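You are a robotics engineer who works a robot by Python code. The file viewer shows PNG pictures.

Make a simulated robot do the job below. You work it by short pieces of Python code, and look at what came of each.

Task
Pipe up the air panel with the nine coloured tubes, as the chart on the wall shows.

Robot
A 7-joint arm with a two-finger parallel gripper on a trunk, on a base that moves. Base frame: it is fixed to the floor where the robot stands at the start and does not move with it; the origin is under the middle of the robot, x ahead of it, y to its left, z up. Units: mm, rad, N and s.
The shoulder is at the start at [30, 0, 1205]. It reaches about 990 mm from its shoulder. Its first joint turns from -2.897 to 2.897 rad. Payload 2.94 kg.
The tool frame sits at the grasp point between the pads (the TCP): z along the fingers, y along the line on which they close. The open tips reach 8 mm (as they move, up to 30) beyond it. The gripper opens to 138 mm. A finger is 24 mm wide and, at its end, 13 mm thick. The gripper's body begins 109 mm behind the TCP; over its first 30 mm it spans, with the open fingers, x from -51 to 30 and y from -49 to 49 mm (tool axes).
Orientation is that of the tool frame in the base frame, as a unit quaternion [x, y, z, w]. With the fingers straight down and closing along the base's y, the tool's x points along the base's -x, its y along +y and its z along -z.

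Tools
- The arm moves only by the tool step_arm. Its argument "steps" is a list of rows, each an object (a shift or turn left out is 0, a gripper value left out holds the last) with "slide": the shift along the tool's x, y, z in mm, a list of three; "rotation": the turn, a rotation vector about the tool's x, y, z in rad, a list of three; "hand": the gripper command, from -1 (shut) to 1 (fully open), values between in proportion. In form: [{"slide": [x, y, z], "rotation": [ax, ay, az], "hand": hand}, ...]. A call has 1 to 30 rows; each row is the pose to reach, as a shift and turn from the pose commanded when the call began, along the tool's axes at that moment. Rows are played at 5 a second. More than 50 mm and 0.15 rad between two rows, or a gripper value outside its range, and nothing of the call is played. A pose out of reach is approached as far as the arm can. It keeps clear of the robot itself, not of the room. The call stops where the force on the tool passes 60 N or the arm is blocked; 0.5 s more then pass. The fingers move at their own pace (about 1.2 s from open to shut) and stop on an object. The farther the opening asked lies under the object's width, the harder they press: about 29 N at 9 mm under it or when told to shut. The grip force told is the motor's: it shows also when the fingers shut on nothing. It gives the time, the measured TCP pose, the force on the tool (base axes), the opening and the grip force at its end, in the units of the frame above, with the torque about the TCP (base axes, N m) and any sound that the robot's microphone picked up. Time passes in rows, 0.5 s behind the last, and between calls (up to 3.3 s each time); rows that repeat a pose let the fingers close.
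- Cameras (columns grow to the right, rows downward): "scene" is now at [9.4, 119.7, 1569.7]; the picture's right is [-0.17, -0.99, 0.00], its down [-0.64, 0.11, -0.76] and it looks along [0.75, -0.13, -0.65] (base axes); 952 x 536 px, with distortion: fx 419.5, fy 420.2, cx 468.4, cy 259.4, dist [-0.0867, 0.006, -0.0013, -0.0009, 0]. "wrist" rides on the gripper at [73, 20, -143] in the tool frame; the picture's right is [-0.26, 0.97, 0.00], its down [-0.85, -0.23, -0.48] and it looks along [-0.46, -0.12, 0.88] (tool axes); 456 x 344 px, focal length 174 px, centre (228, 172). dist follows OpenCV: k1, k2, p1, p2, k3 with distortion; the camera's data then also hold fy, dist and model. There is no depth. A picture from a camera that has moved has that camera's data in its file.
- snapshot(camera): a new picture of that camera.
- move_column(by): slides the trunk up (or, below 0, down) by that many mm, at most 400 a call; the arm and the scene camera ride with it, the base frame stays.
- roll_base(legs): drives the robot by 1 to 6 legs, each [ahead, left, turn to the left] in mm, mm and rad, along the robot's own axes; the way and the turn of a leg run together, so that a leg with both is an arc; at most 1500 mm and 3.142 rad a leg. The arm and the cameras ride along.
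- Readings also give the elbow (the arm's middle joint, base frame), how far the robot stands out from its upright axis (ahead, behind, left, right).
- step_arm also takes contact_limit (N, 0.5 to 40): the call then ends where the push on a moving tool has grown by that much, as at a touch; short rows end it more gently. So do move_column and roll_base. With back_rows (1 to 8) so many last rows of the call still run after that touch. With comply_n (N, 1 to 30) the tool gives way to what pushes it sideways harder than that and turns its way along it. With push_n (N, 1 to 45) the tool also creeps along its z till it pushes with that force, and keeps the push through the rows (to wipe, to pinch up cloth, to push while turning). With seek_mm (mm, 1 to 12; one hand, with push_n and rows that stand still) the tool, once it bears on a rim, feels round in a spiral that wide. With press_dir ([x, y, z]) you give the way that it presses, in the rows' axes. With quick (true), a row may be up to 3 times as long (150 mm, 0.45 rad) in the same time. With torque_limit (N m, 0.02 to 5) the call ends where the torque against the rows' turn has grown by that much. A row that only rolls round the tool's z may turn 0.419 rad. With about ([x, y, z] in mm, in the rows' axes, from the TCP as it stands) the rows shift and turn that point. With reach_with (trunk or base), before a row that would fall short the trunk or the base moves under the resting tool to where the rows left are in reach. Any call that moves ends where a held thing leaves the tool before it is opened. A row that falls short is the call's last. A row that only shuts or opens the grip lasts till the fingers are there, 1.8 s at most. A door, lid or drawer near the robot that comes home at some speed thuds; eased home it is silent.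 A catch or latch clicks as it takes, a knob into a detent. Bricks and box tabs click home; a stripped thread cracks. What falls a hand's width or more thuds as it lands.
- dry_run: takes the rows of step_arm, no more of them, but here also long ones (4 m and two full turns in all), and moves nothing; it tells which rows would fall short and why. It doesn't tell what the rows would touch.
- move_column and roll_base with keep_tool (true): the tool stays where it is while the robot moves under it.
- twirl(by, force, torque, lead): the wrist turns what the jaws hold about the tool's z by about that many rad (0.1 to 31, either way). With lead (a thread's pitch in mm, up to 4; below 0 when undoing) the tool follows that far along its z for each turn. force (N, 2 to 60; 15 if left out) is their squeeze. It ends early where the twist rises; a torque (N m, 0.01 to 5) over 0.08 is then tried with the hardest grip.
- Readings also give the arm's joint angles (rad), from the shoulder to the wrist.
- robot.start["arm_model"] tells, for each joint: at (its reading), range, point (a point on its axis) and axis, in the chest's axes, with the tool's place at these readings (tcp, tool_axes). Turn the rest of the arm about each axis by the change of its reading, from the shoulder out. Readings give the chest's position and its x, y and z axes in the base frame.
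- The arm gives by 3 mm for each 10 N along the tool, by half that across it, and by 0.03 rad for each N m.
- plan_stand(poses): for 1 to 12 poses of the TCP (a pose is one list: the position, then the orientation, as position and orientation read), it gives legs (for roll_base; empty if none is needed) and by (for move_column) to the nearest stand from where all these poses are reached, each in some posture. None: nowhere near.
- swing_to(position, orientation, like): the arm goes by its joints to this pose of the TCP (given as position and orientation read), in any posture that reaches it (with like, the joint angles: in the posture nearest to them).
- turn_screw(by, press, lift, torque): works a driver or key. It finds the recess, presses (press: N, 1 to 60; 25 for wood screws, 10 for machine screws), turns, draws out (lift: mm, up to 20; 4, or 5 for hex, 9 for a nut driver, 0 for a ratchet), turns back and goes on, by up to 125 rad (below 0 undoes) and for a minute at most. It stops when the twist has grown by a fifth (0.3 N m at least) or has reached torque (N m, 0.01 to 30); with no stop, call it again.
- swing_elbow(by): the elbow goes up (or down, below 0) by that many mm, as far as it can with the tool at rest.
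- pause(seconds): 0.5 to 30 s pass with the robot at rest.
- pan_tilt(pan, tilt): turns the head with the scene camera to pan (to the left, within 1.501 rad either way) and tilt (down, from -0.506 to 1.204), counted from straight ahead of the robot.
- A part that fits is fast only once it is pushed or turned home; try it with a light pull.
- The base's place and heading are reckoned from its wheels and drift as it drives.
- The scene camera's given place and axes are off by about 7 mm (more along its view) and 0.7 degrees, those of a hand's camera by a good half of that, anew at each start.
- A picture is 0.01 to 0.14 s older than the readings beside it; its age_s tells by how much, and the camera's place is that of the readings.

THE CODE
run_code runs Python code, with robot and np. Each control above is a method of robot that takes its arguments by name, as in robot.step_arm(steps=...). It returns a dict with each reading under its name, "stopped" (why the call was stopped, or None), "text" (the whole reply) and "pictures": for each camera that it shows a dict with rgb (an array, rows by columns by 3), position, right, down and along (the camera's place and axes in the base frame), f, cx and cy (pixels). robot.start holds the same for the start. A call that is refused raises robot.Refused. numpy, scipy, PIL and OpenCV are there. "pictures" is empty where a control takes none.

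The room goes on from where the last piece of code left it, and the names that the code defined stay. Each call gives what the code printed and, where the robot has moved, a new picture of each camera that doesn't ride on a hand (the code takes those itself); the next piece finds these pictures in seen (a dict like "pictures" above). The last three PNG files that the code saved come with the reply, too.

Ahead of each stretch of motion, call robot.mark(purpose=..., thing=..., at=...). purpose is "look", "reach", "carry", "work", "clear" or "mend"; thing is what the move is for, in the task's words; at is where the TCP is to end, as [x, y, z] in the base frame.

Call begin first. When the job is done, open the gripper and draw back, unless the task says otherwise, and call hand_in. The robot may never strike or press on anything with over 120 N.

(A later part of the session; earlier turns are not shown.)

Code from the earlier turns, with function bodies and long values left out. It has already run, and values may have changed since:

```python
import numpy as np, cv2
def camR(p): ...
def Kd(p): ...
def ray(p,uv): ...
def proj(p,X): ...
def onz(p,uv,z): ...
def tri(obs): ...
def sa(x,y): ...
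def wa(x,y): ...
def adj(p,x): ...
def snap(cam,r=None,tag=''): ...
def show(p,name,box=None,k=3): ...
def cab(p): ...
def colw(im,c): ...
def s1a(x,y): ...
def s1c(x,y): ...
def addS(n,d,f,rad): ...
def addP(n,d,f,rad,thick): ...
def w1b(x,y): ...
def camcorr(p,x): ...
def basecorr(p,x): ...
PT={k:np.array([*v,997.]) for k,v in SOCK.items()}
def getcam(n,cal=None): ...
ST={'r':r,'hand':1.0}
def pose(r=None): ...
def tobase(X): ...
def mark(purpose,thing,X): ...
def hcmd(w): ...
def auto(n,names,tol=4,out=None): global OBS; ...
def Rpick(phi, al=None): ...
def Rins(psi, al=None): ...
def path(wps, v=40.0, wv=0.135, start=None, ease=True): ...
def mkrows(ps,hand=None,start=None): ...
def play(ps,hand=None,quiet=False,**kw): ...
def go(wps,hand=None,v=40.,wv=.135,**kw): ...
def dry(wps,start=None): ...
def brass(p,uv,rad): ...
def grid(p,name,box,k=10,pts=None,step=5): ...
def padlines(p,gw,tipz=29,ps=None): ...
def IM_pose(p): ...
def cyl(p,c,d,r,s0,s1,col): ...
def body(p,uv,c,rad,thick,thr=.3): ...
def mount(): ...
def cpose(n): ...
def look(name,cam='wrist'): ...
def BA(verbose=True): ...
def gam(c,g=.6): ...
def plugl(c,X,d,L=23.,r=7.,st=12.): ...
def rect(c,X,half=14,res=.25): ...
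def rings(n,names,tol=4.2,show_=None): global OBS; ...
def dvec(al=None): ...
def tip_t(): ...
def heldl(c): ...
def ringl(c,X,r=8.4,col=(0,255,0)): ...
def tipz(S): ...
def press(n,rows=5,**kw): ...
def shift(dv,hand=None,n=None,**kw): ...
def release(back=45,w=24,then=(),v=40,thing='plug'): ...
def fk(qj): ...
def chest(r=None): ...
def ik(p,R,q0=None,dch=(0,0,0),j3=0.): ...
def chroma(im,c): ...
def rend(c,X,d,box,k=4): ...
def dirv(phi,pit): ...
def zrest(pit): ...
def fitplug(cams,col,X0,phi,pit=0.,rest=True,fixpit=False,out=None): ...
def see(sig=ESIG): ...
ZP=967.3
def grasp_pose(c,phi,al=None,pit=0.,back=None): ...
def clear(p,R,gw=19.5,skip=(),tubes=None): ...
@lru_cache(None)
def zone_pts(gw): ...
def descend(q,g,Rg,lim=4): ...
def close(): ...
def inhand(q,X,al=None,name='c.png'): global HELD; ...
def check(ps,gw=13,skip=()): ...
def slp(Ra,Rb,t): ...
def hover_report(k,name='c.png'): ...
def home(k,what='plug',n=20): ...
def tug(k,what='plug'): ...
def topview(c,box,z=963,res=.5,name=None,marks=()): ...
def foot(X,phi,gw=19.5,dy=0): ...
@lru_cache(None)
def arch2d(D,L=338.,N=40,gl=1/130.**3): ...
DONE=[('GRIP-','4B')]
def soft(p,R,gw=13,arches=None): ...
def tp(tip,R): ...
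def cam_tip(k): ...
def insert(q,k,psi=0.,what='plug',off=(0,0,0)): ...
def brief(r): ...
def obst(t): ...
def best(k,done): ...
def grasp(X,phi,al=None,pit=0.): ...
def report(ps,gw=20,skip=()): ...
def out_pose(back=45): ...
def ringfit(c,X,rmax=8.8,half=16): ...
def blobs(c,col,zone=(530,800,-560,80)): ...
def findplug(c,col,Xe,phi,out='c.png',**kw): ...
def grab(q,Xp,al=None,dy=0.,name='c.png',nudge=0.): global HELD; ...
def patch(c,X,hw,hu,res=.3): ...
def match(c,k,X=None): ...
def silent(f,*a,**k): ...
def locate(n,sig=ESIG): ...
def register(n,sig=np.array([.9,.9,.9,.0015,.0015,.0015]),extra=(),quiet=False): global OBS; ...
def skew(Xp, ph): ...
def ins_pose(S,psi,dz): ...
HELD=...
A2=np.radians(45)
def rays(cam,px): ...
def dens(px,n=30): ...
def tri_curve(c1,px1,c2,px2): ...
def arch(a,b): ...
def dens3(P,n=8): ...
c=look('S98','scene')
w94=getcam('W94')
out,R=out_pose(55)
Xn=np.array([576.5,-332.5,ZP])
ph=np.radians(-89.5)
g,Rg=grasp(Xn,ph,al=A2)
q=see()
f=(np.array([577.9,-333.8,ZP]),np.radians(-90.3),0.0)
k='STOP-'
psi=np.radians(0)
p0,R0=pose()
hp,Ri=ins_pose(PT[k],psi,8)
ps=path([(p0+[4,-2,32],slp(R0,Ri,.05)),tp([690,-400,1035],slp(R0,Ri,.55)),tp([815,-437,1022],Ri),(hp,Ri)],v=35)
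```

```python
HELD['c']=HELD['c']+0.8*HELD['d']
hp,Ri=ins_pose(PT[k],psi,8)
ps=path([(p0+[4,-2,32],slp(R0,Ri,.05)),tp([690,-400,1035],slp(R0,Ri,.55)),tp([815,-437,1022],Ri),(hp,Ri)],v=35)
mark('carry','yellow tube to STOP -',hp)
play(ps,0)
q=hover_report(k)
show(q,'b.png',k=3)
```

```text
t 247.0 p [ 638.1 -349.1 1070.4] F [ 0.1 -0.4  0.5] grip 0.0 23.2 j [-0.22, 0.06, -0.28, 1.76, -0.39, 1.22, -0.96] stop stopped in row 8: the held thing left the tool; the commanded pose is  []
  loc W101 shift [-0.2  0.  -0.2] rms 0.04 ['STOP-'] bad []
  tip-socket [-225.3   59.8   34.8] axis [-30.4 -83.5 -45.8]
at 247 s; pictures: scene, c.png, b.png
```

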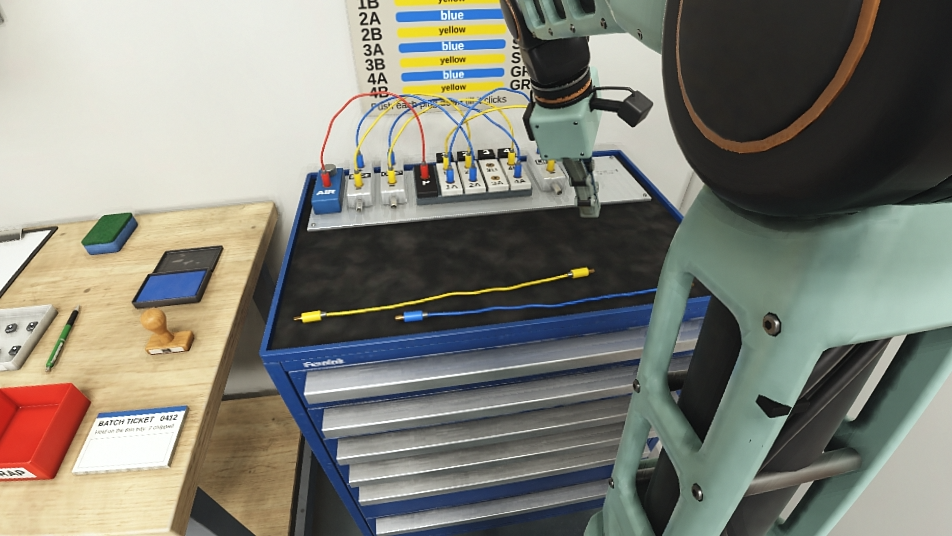

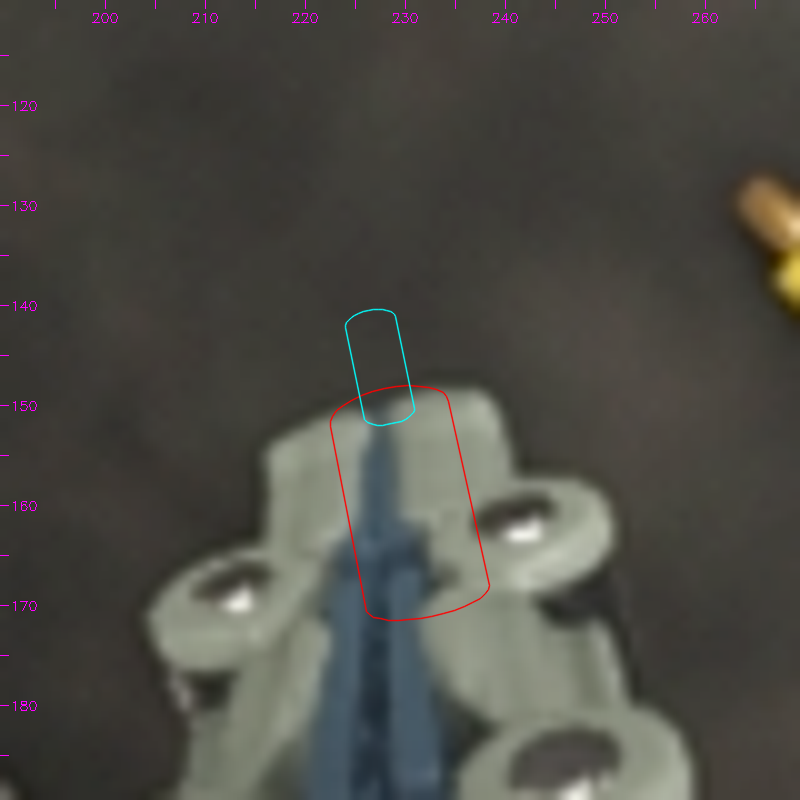

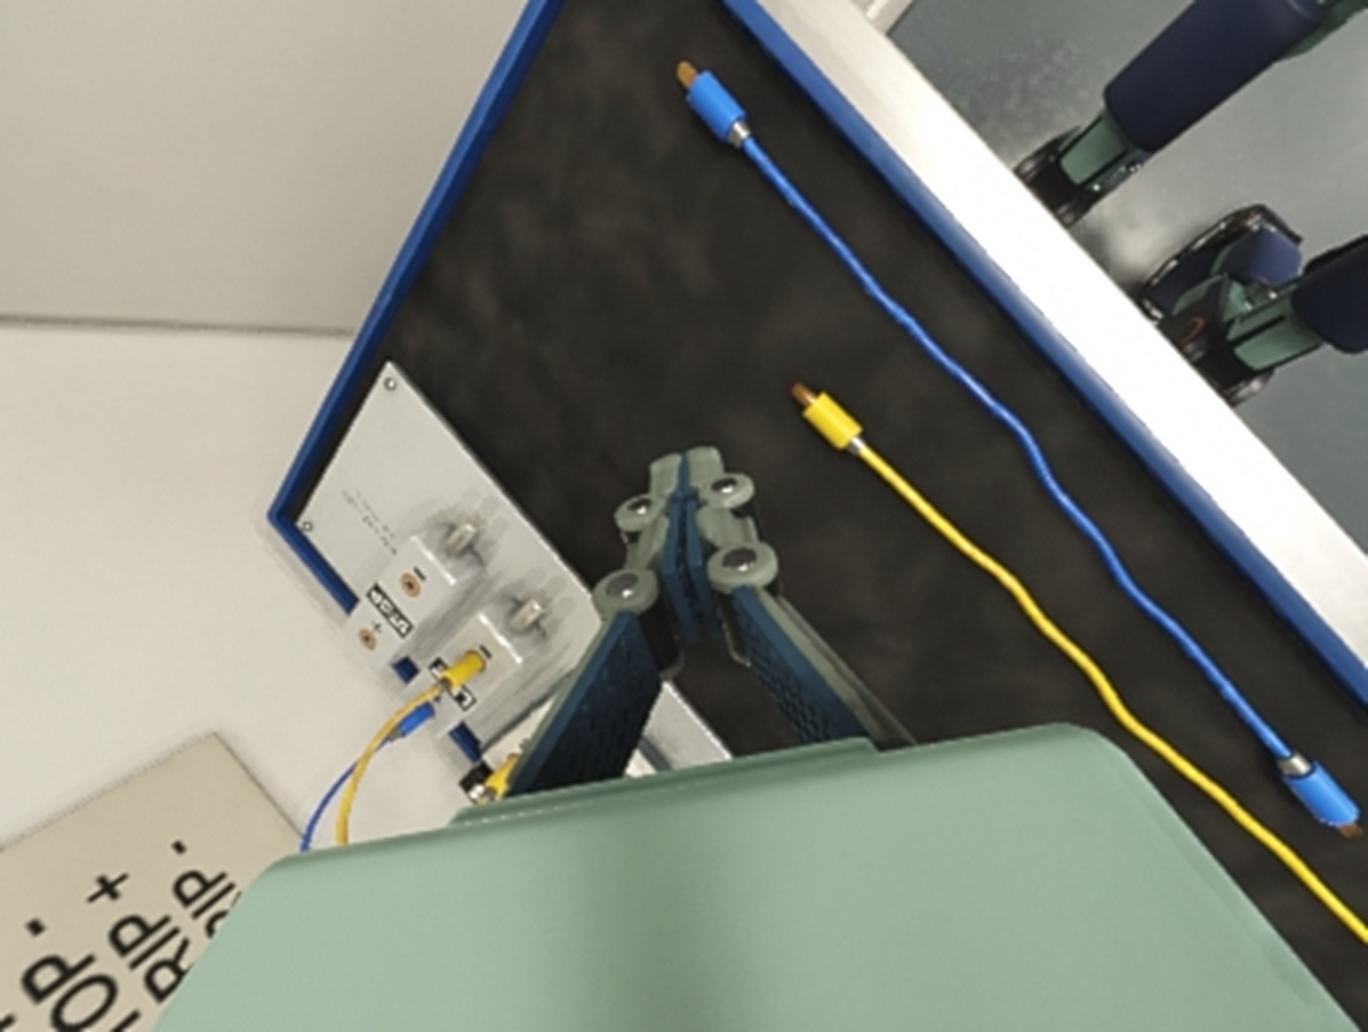

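```python
print(ST['r']['text'])
c=look('S101','scene')
X0=np.array(onz(q,np.array([[277.5,140.]]),ZP)).reshape(-1)[:3]; print(X0)
f=fitplug([q,c],'y',X0,np.radians(-85),0.0,fixpit=True,out='c.png'); print(f, np.degrees(f[1]))
fL=fitplug([c],'y',np.array([577,45,ZP]),np.radians(90),0.0,fixpit=True)
fB=fitplug([q],'b',np.array([553,-478,ZP]),np.radians(-90),0.0,fixpit=True)
fB=fitplug([q,c],'b',np.array([557,-92,ZP]),np.radians(88),0.0,fixpit=True)
import dis
dis.dis(grab)
```

```text
14 (ps)
                STORE_FAST              12 (a)
                STORE_FAST              13 (dz)

   9            LOAD_GLOBAL             12 (robot)
                LOAD_ATTR               15 (step_arm + NULL|self)
                LOAD_GLOBAL             17 (mkrows + NULL)
                LOAD_FAST               14 (ps)
                LOAD_CONST               0 (None)
                LOAD_FAST                0 (q)
                LOAD_CONST               4 ('pose')
                BINARY_SUBSCR
                CALL                     3
                LOAD_CONST               5 (4)
                LOAD_CONST               6 (('steps', 'contact_limit'))
                CALL_KW                  2
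                STORE_FAST_LOAD_FAST   255 (r, r)
                LOAD_GLOBAL             18 (ST)
                LOAD_CONST               7 ('r')
                STORE_SUBSCR
                LOAD_GLOBAL             21 (brief + NULL)
                LOAD_FAST               15 (r)
                CALL                     1
                POP_TOP
                LOAD_GLOBAL             23 (print + NULL)
                LOAD_CONST               8 ('  off')
                LOAD_GLOBAL             25 (pose + NULL)
                CALL                     0
                LOAD_CONST               1 (0)
                BINARY_SUBSCR
                LOAD_FAST               10 (g)
                BINARY_OP               10 (-)
                CALL                     2
                POP_TOP
                JUMP_FORWARD            12 (to L8)

  10    L7:     LOAD_GLOBAL             27 (descend + NULL)
                LOAD_FAST_LOAD_FAST     10 (q, g)
                LOAD_FAST               11 (Rg)
                CALL                     3
                STORE_FAST              15 (r)

  11    L8:     LOAD_FAST               15 (r)
                LOAD_CONST               9 ('stopped')
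                BINARY_SUBSCR
                TO_BOOL
                POP_JUMP_IF_FALSE       38 (to L9)
                LOAD_GLOBAL             25 (pose + NULL)
                CALL                     0
                LOAD_CONST               1 (0)
                BINARY_SUBSCR
                LOAD_CONST              10 (2)
                BINARY_SUBSCR
                LOAD_FAST               10 (g)
                LOAD_CONST              10 (2)
                BINARY_SUBSCR
                BINARY_OP               10 (-)
                LOAD_CONST              11 (2.8)
                COMPARE_OP             148 (bool(>))
                POP_JUMP_IF_FALSE       12 (to L9)
                LOAD_GLOBAL             23 (print + NULL)
                LOAD_CONST              12 ('STOPPED HIGH')
                CALL                     1
                POP_TOP
                RETURN_CONST            13 (False)

  12    L9:     LOAD_GLOBAL             29 (close + NULL)
                CALL                     0
                STORE_FAST              15 (r)
                LOAD_GLOBAL             31 (see + NULL)
                CALL                     0
                STORE_FAST               0 (q)
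                LOAD_GLOBAL             33 (inhand + NULL)
                LOAD_FAST_LOAD_FAST      6 (q, X)
                LOAD_FAST_LOAD_FAST     36 (al, name)
                CALL                     4
                POP_TOP

  13            LOAD_GLOBAL             35 (dvec + NULL)
                LOAD_FAST                2 (al)
                CALL                     1
                UNPACK_SEQUENCE          2
                STORE_FAST              16 (dt)
                STORE_FAST              17 (ht)
                LOAD_CONST              14 (11.3)
                LOAD_GLOBAL              2 (np)
                LOAD_ATTR                9 (cos + NULL|self)
                LOAD_FAST                2 (al)
                CALL                     1
                BINARY_OP                5 (*)
                LOAD_CONST              15 (28.5)
                LOAD_GLOBAL              2 (np)
                LOAD_ATTR                7 (sin + NULL|self)
                LOAD_FAST                2 (al)
                CALL                     1
                BINARY_OP                5 (*)
                BINARY_OP                0 (+)
                STORE_FAST              18 (c1)
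                LOAD_GLOBAL             36 (HELD)
                LOAD_CONST              16 ('c')
                BINARY_SUBSCR
                LOAD_FAST               17 (ht)
                BINARY_OP                4 (@)
                STORE_FAST              19 (hm)

  14            LOAD_FAST               18 (c1)
                LOAD_CONST              17 (5.4)
                BINARY_OP               10 (-)
                UNARY_NEGATIVE
                LOAD_CONST              18 (0.35)
                LOAD_FAST               19 (hm)
                LOAD_FAST               18 (c1)
                BINARY_OP                0 (+)
                LOAD_CONST              19 (7)
                BINARY_OP               10 (-)
                BINARY_OP                5 (*)
                BINARY_OP                0 (+)
                STORE_FAST              20 (h)

  15            LOAD_FAST               16 (dt)
                LOAD_GLOBAL             36 (HELD)
                LOAD_CONST              16 ('c')
                BINARY_SUBSCR
                LOAD_FAST               16 (dt)
                BINARY_OP                4 (@)
                LOAD_CONST              20 (0.7)
                BINARY_OP                0 (+)
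                BINARY_OP                5 (*)
                LOAD_FAST               17 (ht)
                LOAD_FAST               20 (h)
                BINARY_OP                5 (*)
                BINARY_OP                0 (+)
                LOAD_GLOBAL             36 (HELD)
                LOAD_CONST              16 ('c')
                STORE_SUBSCR
                LOAD_GLOBAL             23 (print + NULL)
                LOAD_CONST              21 ('  h used')
                LOAD_GLOBAL             39 (round + NULL)
                LOAD_FAST               20 (h)
                LOAD_CONST              22 (1)
                CALL                     2
                CALL                     2
                POP_TOP

  16            LOAD_CONST              23 (11.8)
                LOAD_FAST               15 (r)
                LOAD_CONST              24 ('grip_width')
                BINARY_SUBSCR
                SWAP                     2
                COPY                     2
                COMPARE_OP               2 (<)
                COPY                     1
                TO_BOOL
                POP_JUMP_IF_FALSE        5 (to L10)
                POP_TOP
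                LOAD_CONST              25 (14.2)
                COMPARE_OP               2 (<)
                JUMP_FORWARD             2 (to L11)
       L10:     SWAP                     2
                POP_TOP
       L11:     STORE_FAST              21 (ok)

  17            LOAD_GLOBAL             23 (print + NULL)
                LOAD_FAST               21 (ok)
                TO_BOOL
                POP_JUMP_IF_FALSE        2 (to L12)
                LOAD_CONST              26 ('GRIPPED')
                JUMP_FORWARD             1 (to L13)
       L12:     LOAD_CONST              27 ('BAD GRIP')
       L13:     CALL                     1
                POP_TOP
                LOAD_FAST                0 (q)
                LOAD_GLOBAL             18 (ST)
                LOAD_CONST              28 ('q')
                STORE_SUBSCR
                LOAD_FAST               21 (ok)
                RETURN_VALUE

  --   L14:     SWAP                     2
                POP_TOP

   8            SWAP                     3
                STORE_FAST              13 (dz)
                STORE_FAST              12 (a)
                RERAISE                  0
ExceptionTable:
  L3 to L6 -> L14 [3]
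at 247 s; pictures: c.png
```

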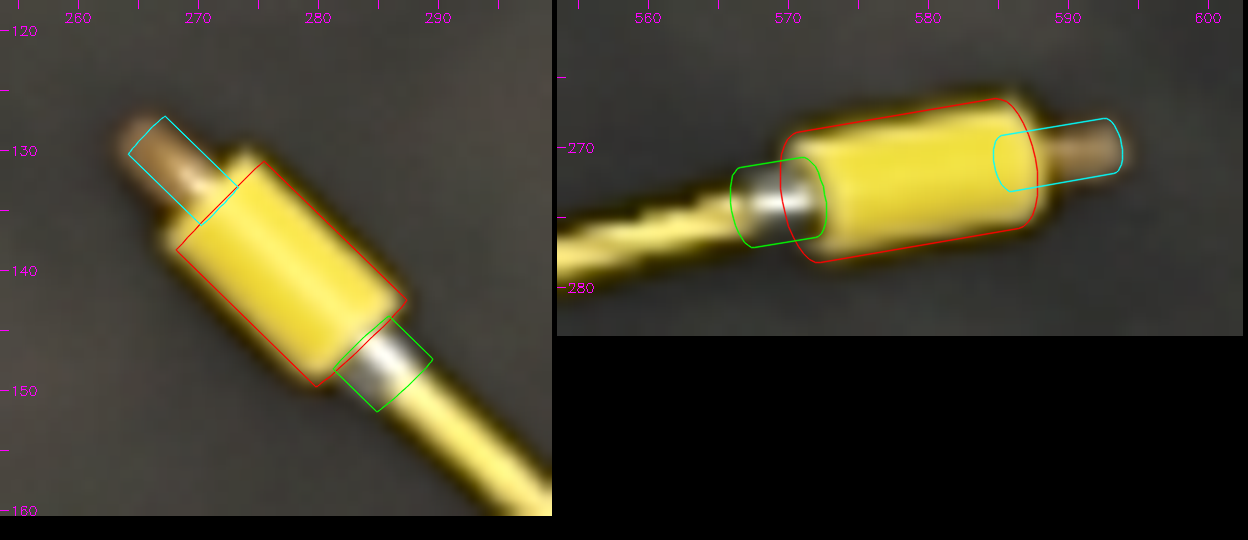

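```python
print(ST['r']['text'][-300:])
print(f, np.degrees(f[1]), fL, fB)
_grasp0=grasp
def grab2(q,Xp,al,low=1.4,fwd=0.5,**kw):
    global grasp
    def g2(X,phi,al=None,pit=0.0):
        g,R=_grasp0(X,phi,al=al); return g+[0,0,-low]+fwd*dirv(phi,0),R
    grasp=g2
    try: return grab(q,Xp,al=al,**kw)
    finally: grasp=_grasp0
Xn=f[0]; ph=f[1]
g,Rg=grasp(Xn,ph,al=A2)
p,R=pose()
ps=path([((p+g)/2+[0,0,18],slp(R,Rg,.65)),(g+[0,0,21],Rg)],v=30)
report(ps)
mark('mend','yellow plug that slipped',g)
play(ps,20.5)
q=see(); show(q,'b.png',k=3)
f=fitplug([q],'y',Xn,ph,0.0,fixpit=True,out='c.png'); print(f, np.degrees(f[1]))
```

```text
0.352]
stands out: [506.0, 283.0, 283.0, 283.0]
chest position: [245.0, -156.8, 1014.2]
chest axes: [[0.9378, 0.3473, -0.0001], [-0.3473, 0.9378, 0.0006], [0.0003, -0.0005, 1.0]]
head pan, tilt: [-0.169, 0.71]
stopped in row 8: the held thing left the tool; the commanded pose is now the measured one
(array([ 601. , -340.9,  967.3]), np.float64(-1.5001137009019805), 0.0) -85.95018385143379 (array([574.5,  41.2, 967.3]), np.float64(1.6009399339703154), 0.0) (array([554.5, -93.6, 967.3]), np.float64(1.5649787346370652), 0.0)
  clear {'tip': (164.1, 'valves'), 'finger': (35.3, 'top'), 'body': (86.9, 'top'), 'cam': (176.0, 'top'), 'wrist': (135.7, 'top')}
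  soft [139, 138, 141, 148, 162, 170, 174]
t 248.7 p [ 599.5 -322.2 1008.6] F [ 0.3 -1.1  0.9] grip 20.8 0.0 j [-0.39, 0.14, -0.14, 2.02, -0.8, 1.27, -1.04] stop  []
  loc W102 shift [-1.3 -0.4 -1. ] rms 0.13 ['3A', 'STOP-', '2A_t', '3A_t', '4A_t'] bad []
plug y [ 601.6 -341.2  967.3] phi -85.6 pitch 0.0 cost 163.5
(array([ 601.6, -341.2,  967.3]), np.float64(-1.4935434773166363), 0.0) -85.57373776953627
at 249 s; pictures: scene, b.png, c.png
```

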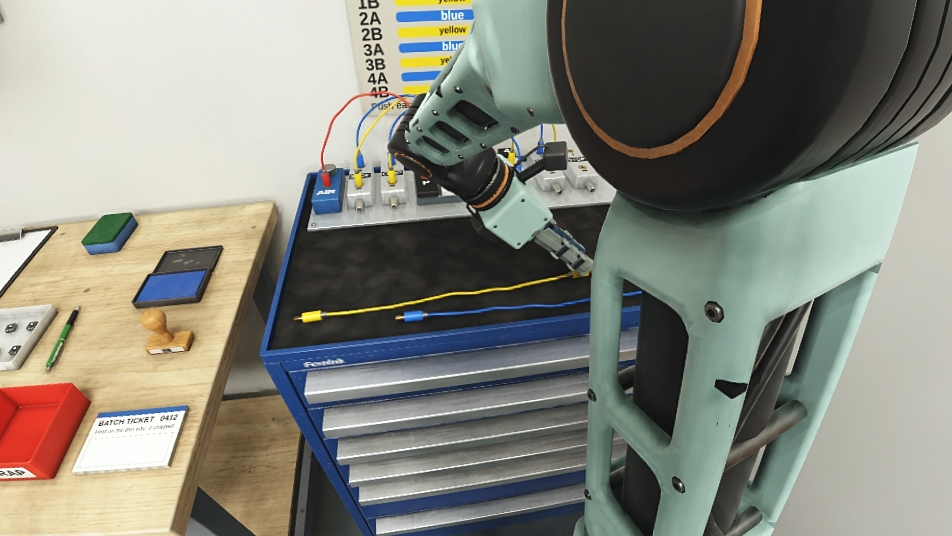

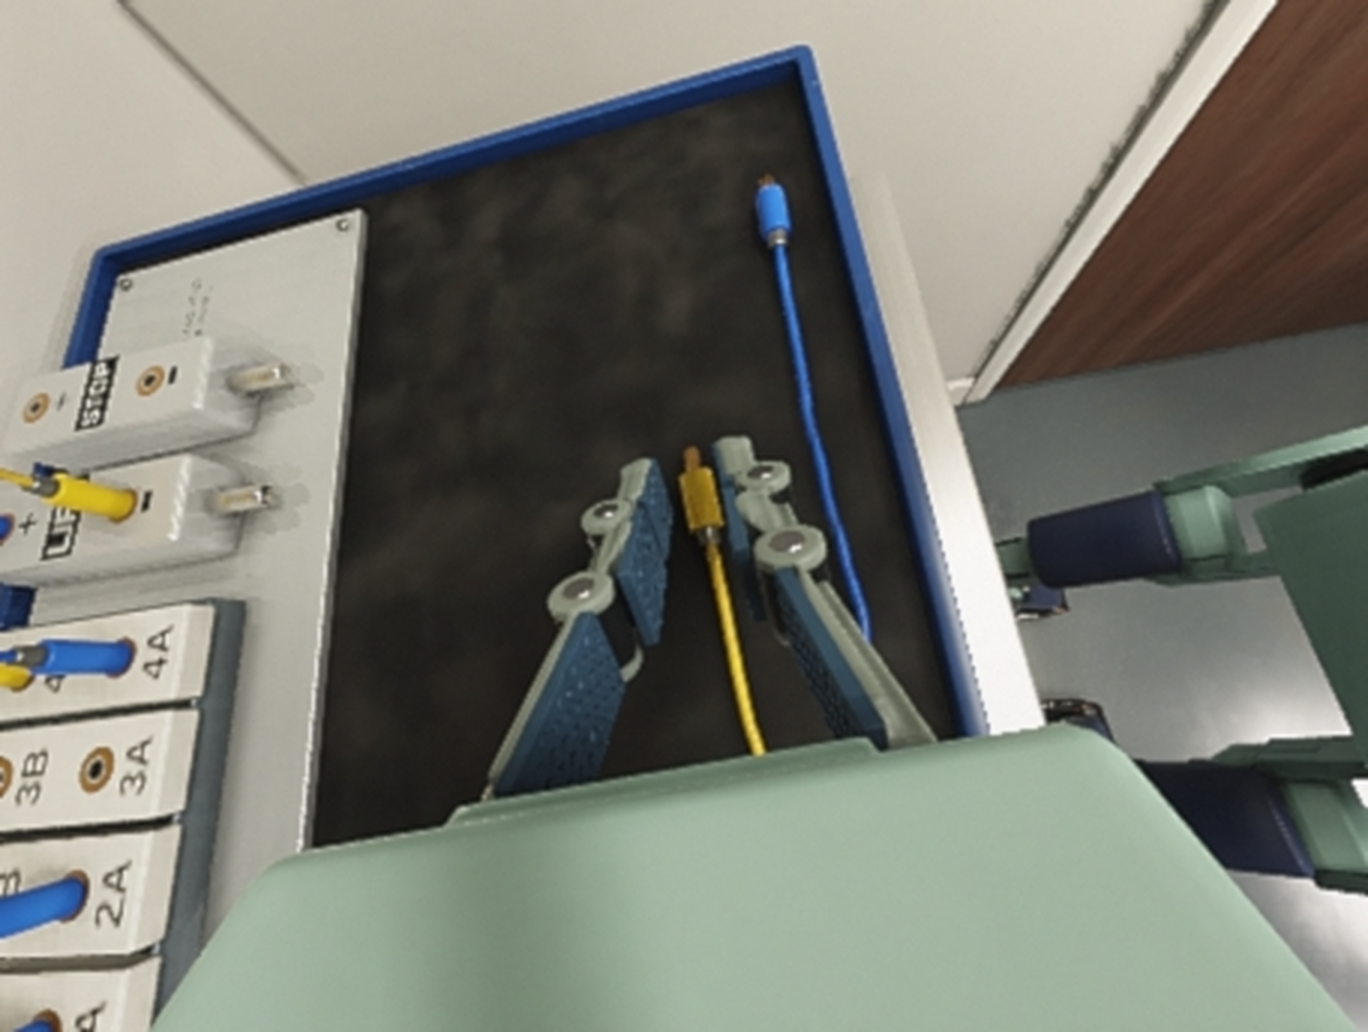

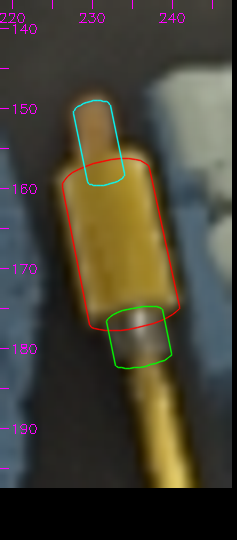

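```python
f=(np.array([601.4,-341.6,ZP]),np.radians(-85.8),0.0)
r=grab2(q,f,A2,low=2.0,fwd=0.7,name='b.png')
print(HELD)
```

```text
t 250.4 p [ 598.8 -322.3  990. ] F [-0.2  0.3  0.7] grip 20.8 0.0 j [-0.38, 0.17, -0.14, 2.05, -0.8, 1.23, -1.0] stop stopped in row 4: the force on the tool changed by as much as was aske []
  off [-1.2  0.9  3.6]
STOPPED HIGH
{'c': array([-2. ,  0. , 30.6]), 'd': array([0.7, 0. , 0.7])}
at 250 s; pictures: scene
```

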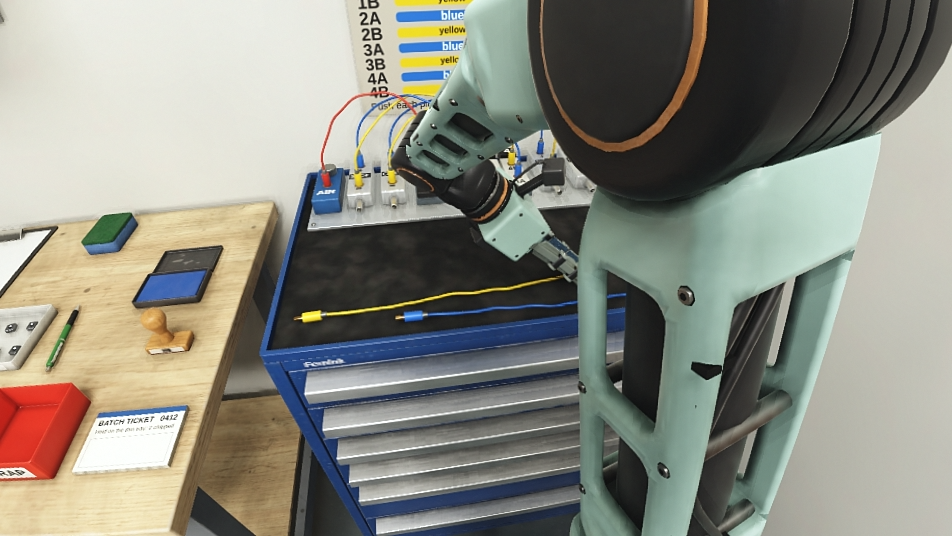

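```python
q=see()
print(q['pose'][0], pose()[0])
f2=fitplug([q],'y',f[0],f[1],0.0,fixpit=True,out='c.png')
grid(gam(q,0.7),'b.png',(195,130,265,190),12,plugl(q,f[0],dirv(f[1],0)))
print(ST['r']['text'])
```

```text
loc W103 shift [-0.  -0.3  0.5] rms 0.16 ['3A', 'STOP-', '3A_t', '4A_t', 'LIFT_m'] bad []
[ 600.3 -322.8  988.9] [ 598.8 -322.3  990. ]
plug y [ 601.7 -341.8  967.3] phi -84.9 pitch 0.0 cost 140.2
time: 250.4
position: [673.0, -97.4, 990.0]
orientation: [0.775, -0.504, 0.319, 0.207]
contact_force: [-0.3, 0.2, 0.7]
wrist_torque: [-0.02, -0.01, -0.01]
grip_width: 20.8
grip_force: 0.0
joint angles: [-0.384, 0.166, -0.145, 2.047, -0.798, 1.23, -0.998]
elbow: [343.9, -87.1, 1361.9]
joints allow a turn about the tool's z of: [4.014, -1.92]
trunk travel left (down, up): [-235.0, 219.0]
robot x, y, heading: [244.4, -156.4, 0.352]
stands out: [467.0, 283.0, 283.0, 283.0]
chest position: [244.8, -156.5, 1014.1]
chest axes: [[0.9377, 0.3473, 0.0], [-0.3473, 0.9377, 0.0], [0.0, 0.0, 1.0]]
head pan, tilt: [-0.169, 0.71]
stopped in row 4: the force on the tool changed by as much as was asked; the commanded pose now lies on the row's line, as far along as the tool got
at 250 s; pictures: c.png, b.png
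```

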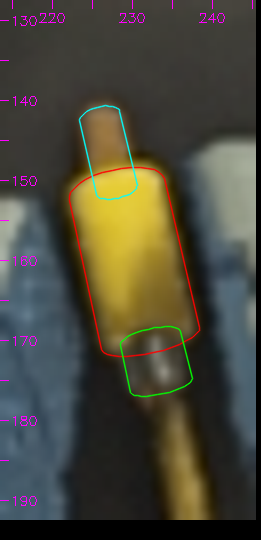

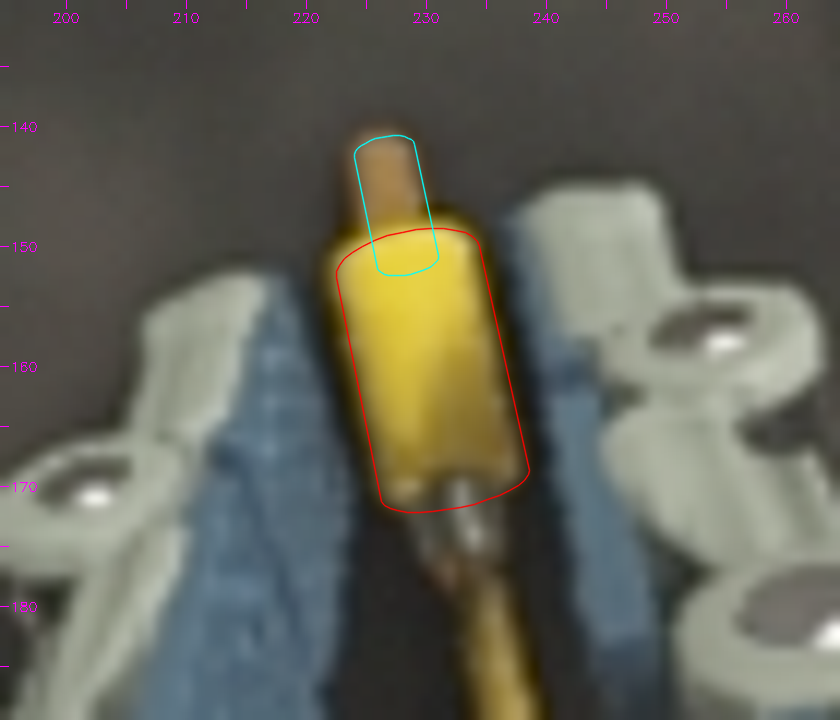

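```python
dv=1.5*dirv(f[1],0)+[0.6,0,-1.2]
shift([dv])
r=close()
q=see()
def sethold(q,X,al,name='b.png',extra=0.7):
    inhand(q,X,al,name)
    dt,ht=dvec(al); c1=11.3*np.cos(al)+28.5*np.sin(al); hm=HELD['c']@ht
    h=-(c1-5.4)+0.35*(hm+c1-7)
    HELD['c']=dt*(HELD['c']@dt+extra)+ht*h; print('h used',h,HELD)
sethold(q,f2[0],A2)
```

```text
t 250.8 p [ 598.8 -322.3  990. ] F [0.5 0.8 2.4] grip 20.8 0.0 j [-0.38, 0.17, -0.14, 2.05, -0.8, 1.23, -1.0] stop  []
t 251.8 p [ 599.5 -321.9  988.9] F [0.5 1.  2.6] grip 12.7 28.7 j [-0.38, 0.17, -0.15, 2.05, -0.8, 1.23, -1.0] stop  ['mean force: [-0.7, 0.96, 2.27]']
  loc W104 shift [ 0.  -0.7  0.4] rms 0.13 ['3A', 'STOP-', '3A_t', '4A_t', 'LIFT_m'] bad []
  in hand d,h,y 18.3 -20.8 0.1
h used -22.627061438771612 {'c': array([-2.6,  0. , 29.4]), 'd': array([0.7, 0. , 0.7])}
at 252 s; pictures: scene, b.png
```

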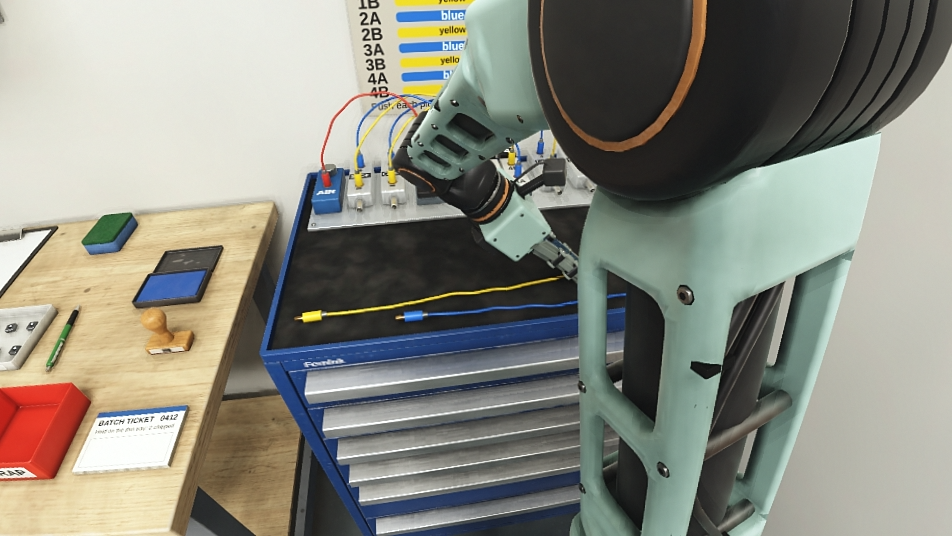

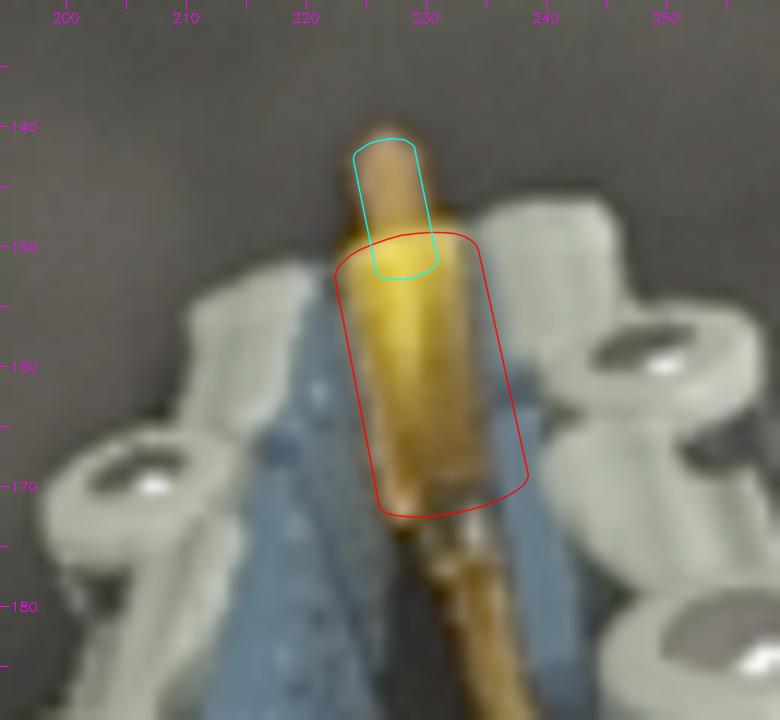

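```python
HELD['c']=HELD['c']+0.6*HELD['d']
p0,R0=pose()
hp,Ri=ins_pose(PT[k],psi,8)
ps=path([(p0+[3,-1,32],slp(R0,Ri,.05)),tp([700,-400,1035],slp(R0,Ri,.55)),tp([815,-437,1022],Ri),(hp,Ri)],v=33)
report(ps)
mark('carry','yellow tube to STOP -',hp)
play(ps,0)
q=hover_report(k)
show(q,'b.png',k=3)
```

```text
clear {'tip': (22.8, 'cylR'), 'finger': (35.3, 'top'), 'body': (91.2, 'top'), 'cam': (103.2, 'top'), 'wrist': (141.0, 'top')}
  soft [174, 169, 156, 145, 137, 133, 134, 129, 122, 117, 110, 104, 92, 78, 64, 51, 41, 36]
t 255.9 p [ 838.5 -442.1 1044.5] F [-0.6  0.1  0. ] grip 12.7 28.8 j [0.21, 0.36, -0.31, 1.63, 0.84, 0.58, -1.03] stop  []
  loc W105 shift [-0.2  0.8 -1.3] rms 0.12 ['STOP-', '4A_t', 'LIFT_m', 'STOP_m'] bad []
  tip-socket [ 1.5 -2.9  4.9] axis [   0.    -0.4 -100. ]
at 256 s; pictures: scene, c.png, b.png
```

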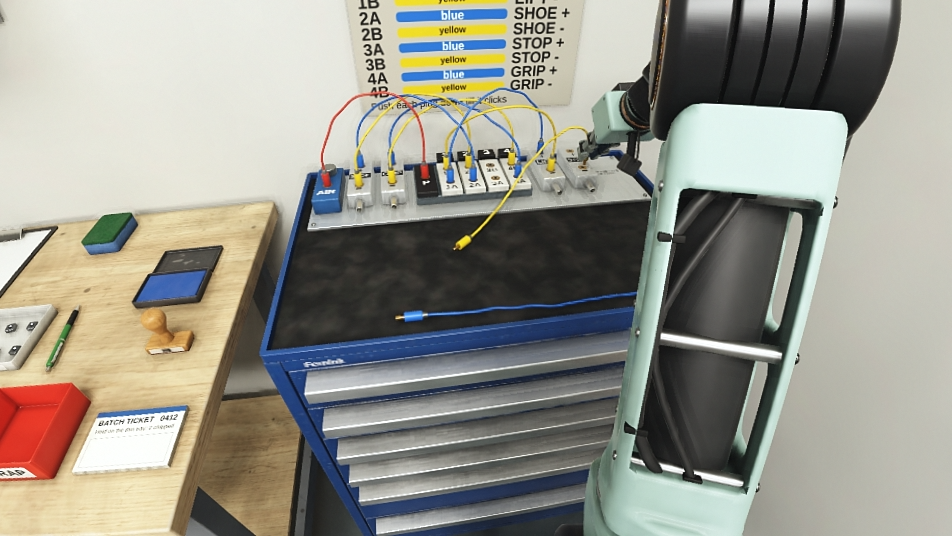

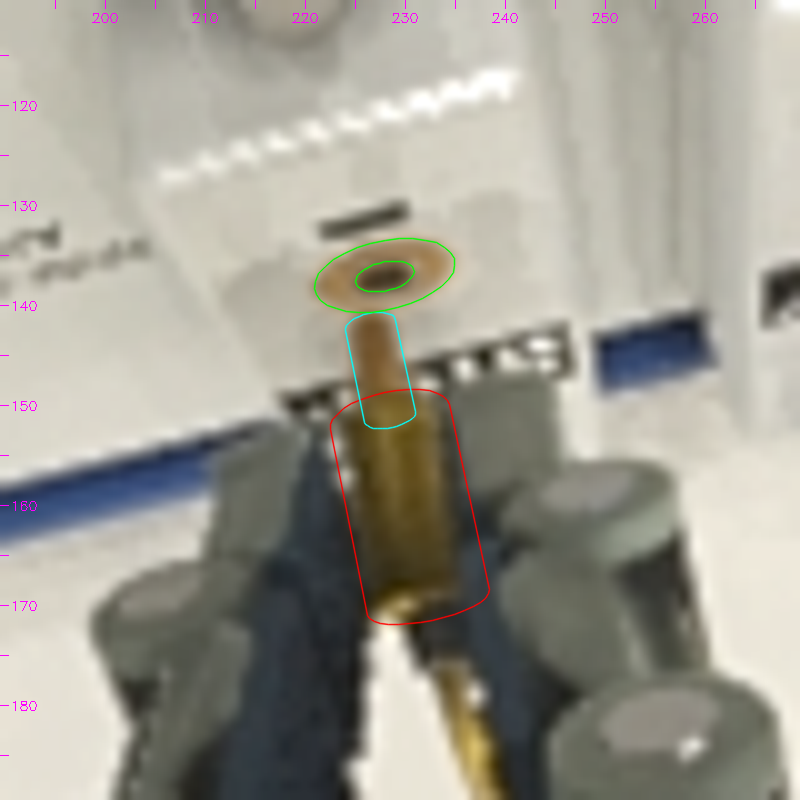

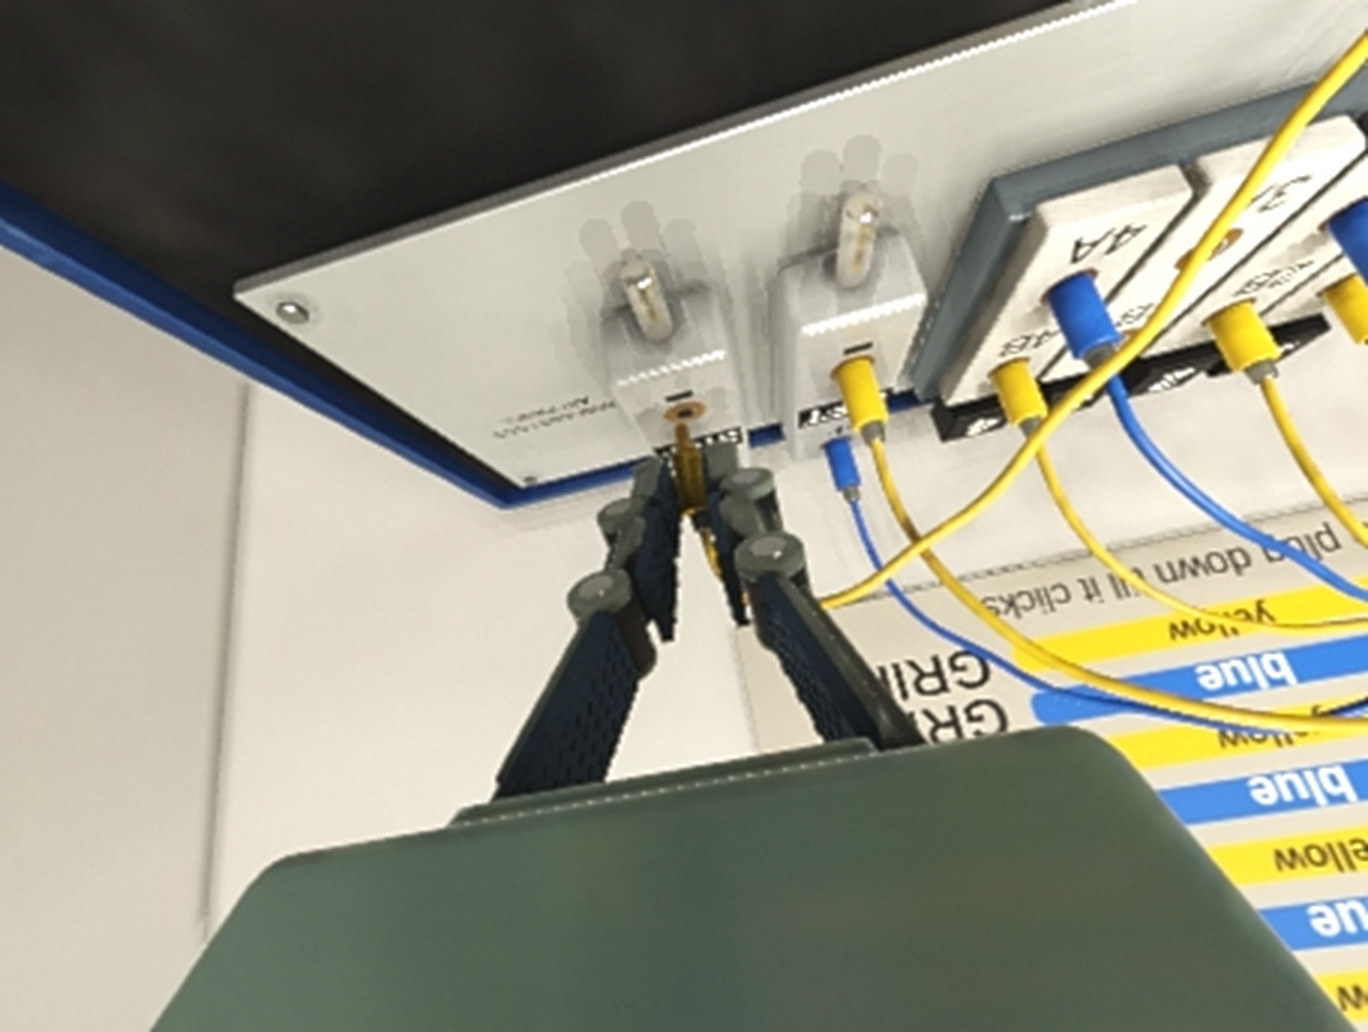

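```python
HELD['c'][1]=-0.2
mark('work','press the yellow plug into STOP -',hp+[0,0,-19])
shift([[-1.2,2.5,-1.5]])
q=hover_report(k)
```

```text
t 256.4 p [ 836.9 -439.2 1042.8] F [ 0.1 -0.3 -0.3] grip 12.7 28.4 j [0.2, 0.35, -0.31, 1.64, 0.84, 0.58, -1.04] stop  []
  loc W106 shift [-0.2  0.7 -0.1] rms 0.06 ['STOP-', '4A_t', 'LIFT_m', 'STOP_m', 'LIFT_p'] bad []
  tip-socket [-0.6 -0.7  3.9] axis [  -0.1   -0.4 -100. ]
at 256 s; pictures: scene, c.png
```

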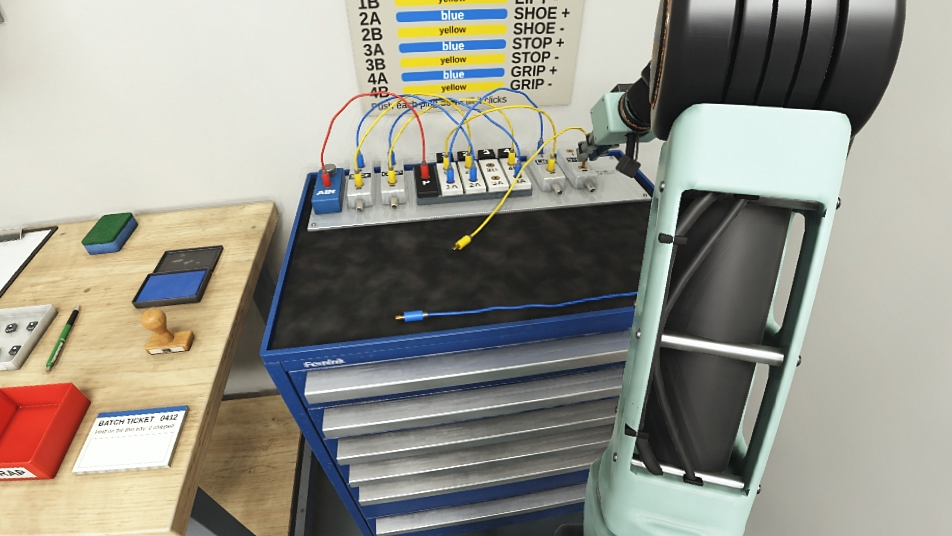

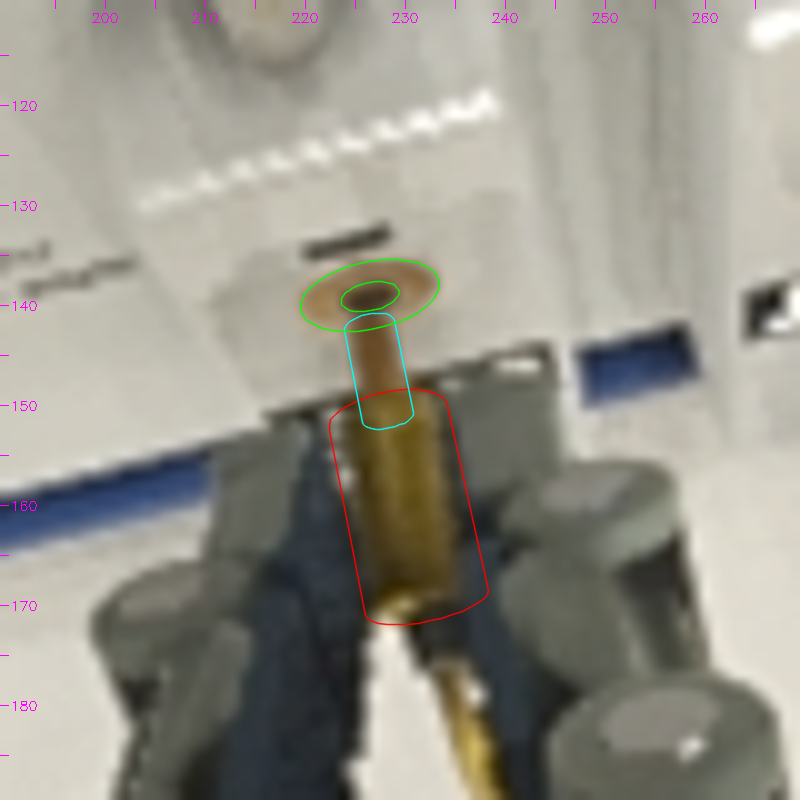

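```python
r=insert(q,k,psi,'yellow plug',off=(-0.2,0,0))
q=see(); show(q,'b.png',box=(150,90,310,210),k=7)
```

```text
t 257.5 p [ 838.3 -438.7 1033.3] F [0.3 0.3 5.4] grip 12.7 29.3 j [0.22, 0.36, -0.28, 1.66, 0.88, 0.55, -1.08] stop  []
  loc W107 shift [-0.3  0.6  0.7] rms 0.14 ['STOP-', '4A_t', 'LIFT_m', 'STOP_m'] bad []
  cam tip [ 0.6 -0.1 -5.5]  reading [-0.1  1.5 -5. ]
t 259.3 p [ 836.7 -438.9 1025.8] F [ 0.1 -0.4 20.4] grip 12.7 29.2 j [0.25, 0.36, -0.25, 1.7, 0.94, 0.51, -1.15] stop  ['mean force: [0.28, -0.5, 13.4]', 'heard: snap']
  tip [ -0.8   1.2 -12. ]
t 260.1 p [ 838.  -440.  1026.6] F [-0.9 -2.2 -8.8] grip 12.7 28.8 j [0.22, 0.37, -0.29, 1.66, 0.86, 0.56, -1.06] stop  []
  tip [ -1.1   0.3 -12.1] Fz -8.8
HOLDS
  loc W108 shift [0.6 0.  0.7] rms 0.04 ['4A_t', 'LIFT_m', 'STOP_m'] bad []
at 260 s; pictures: scene, b.png
```

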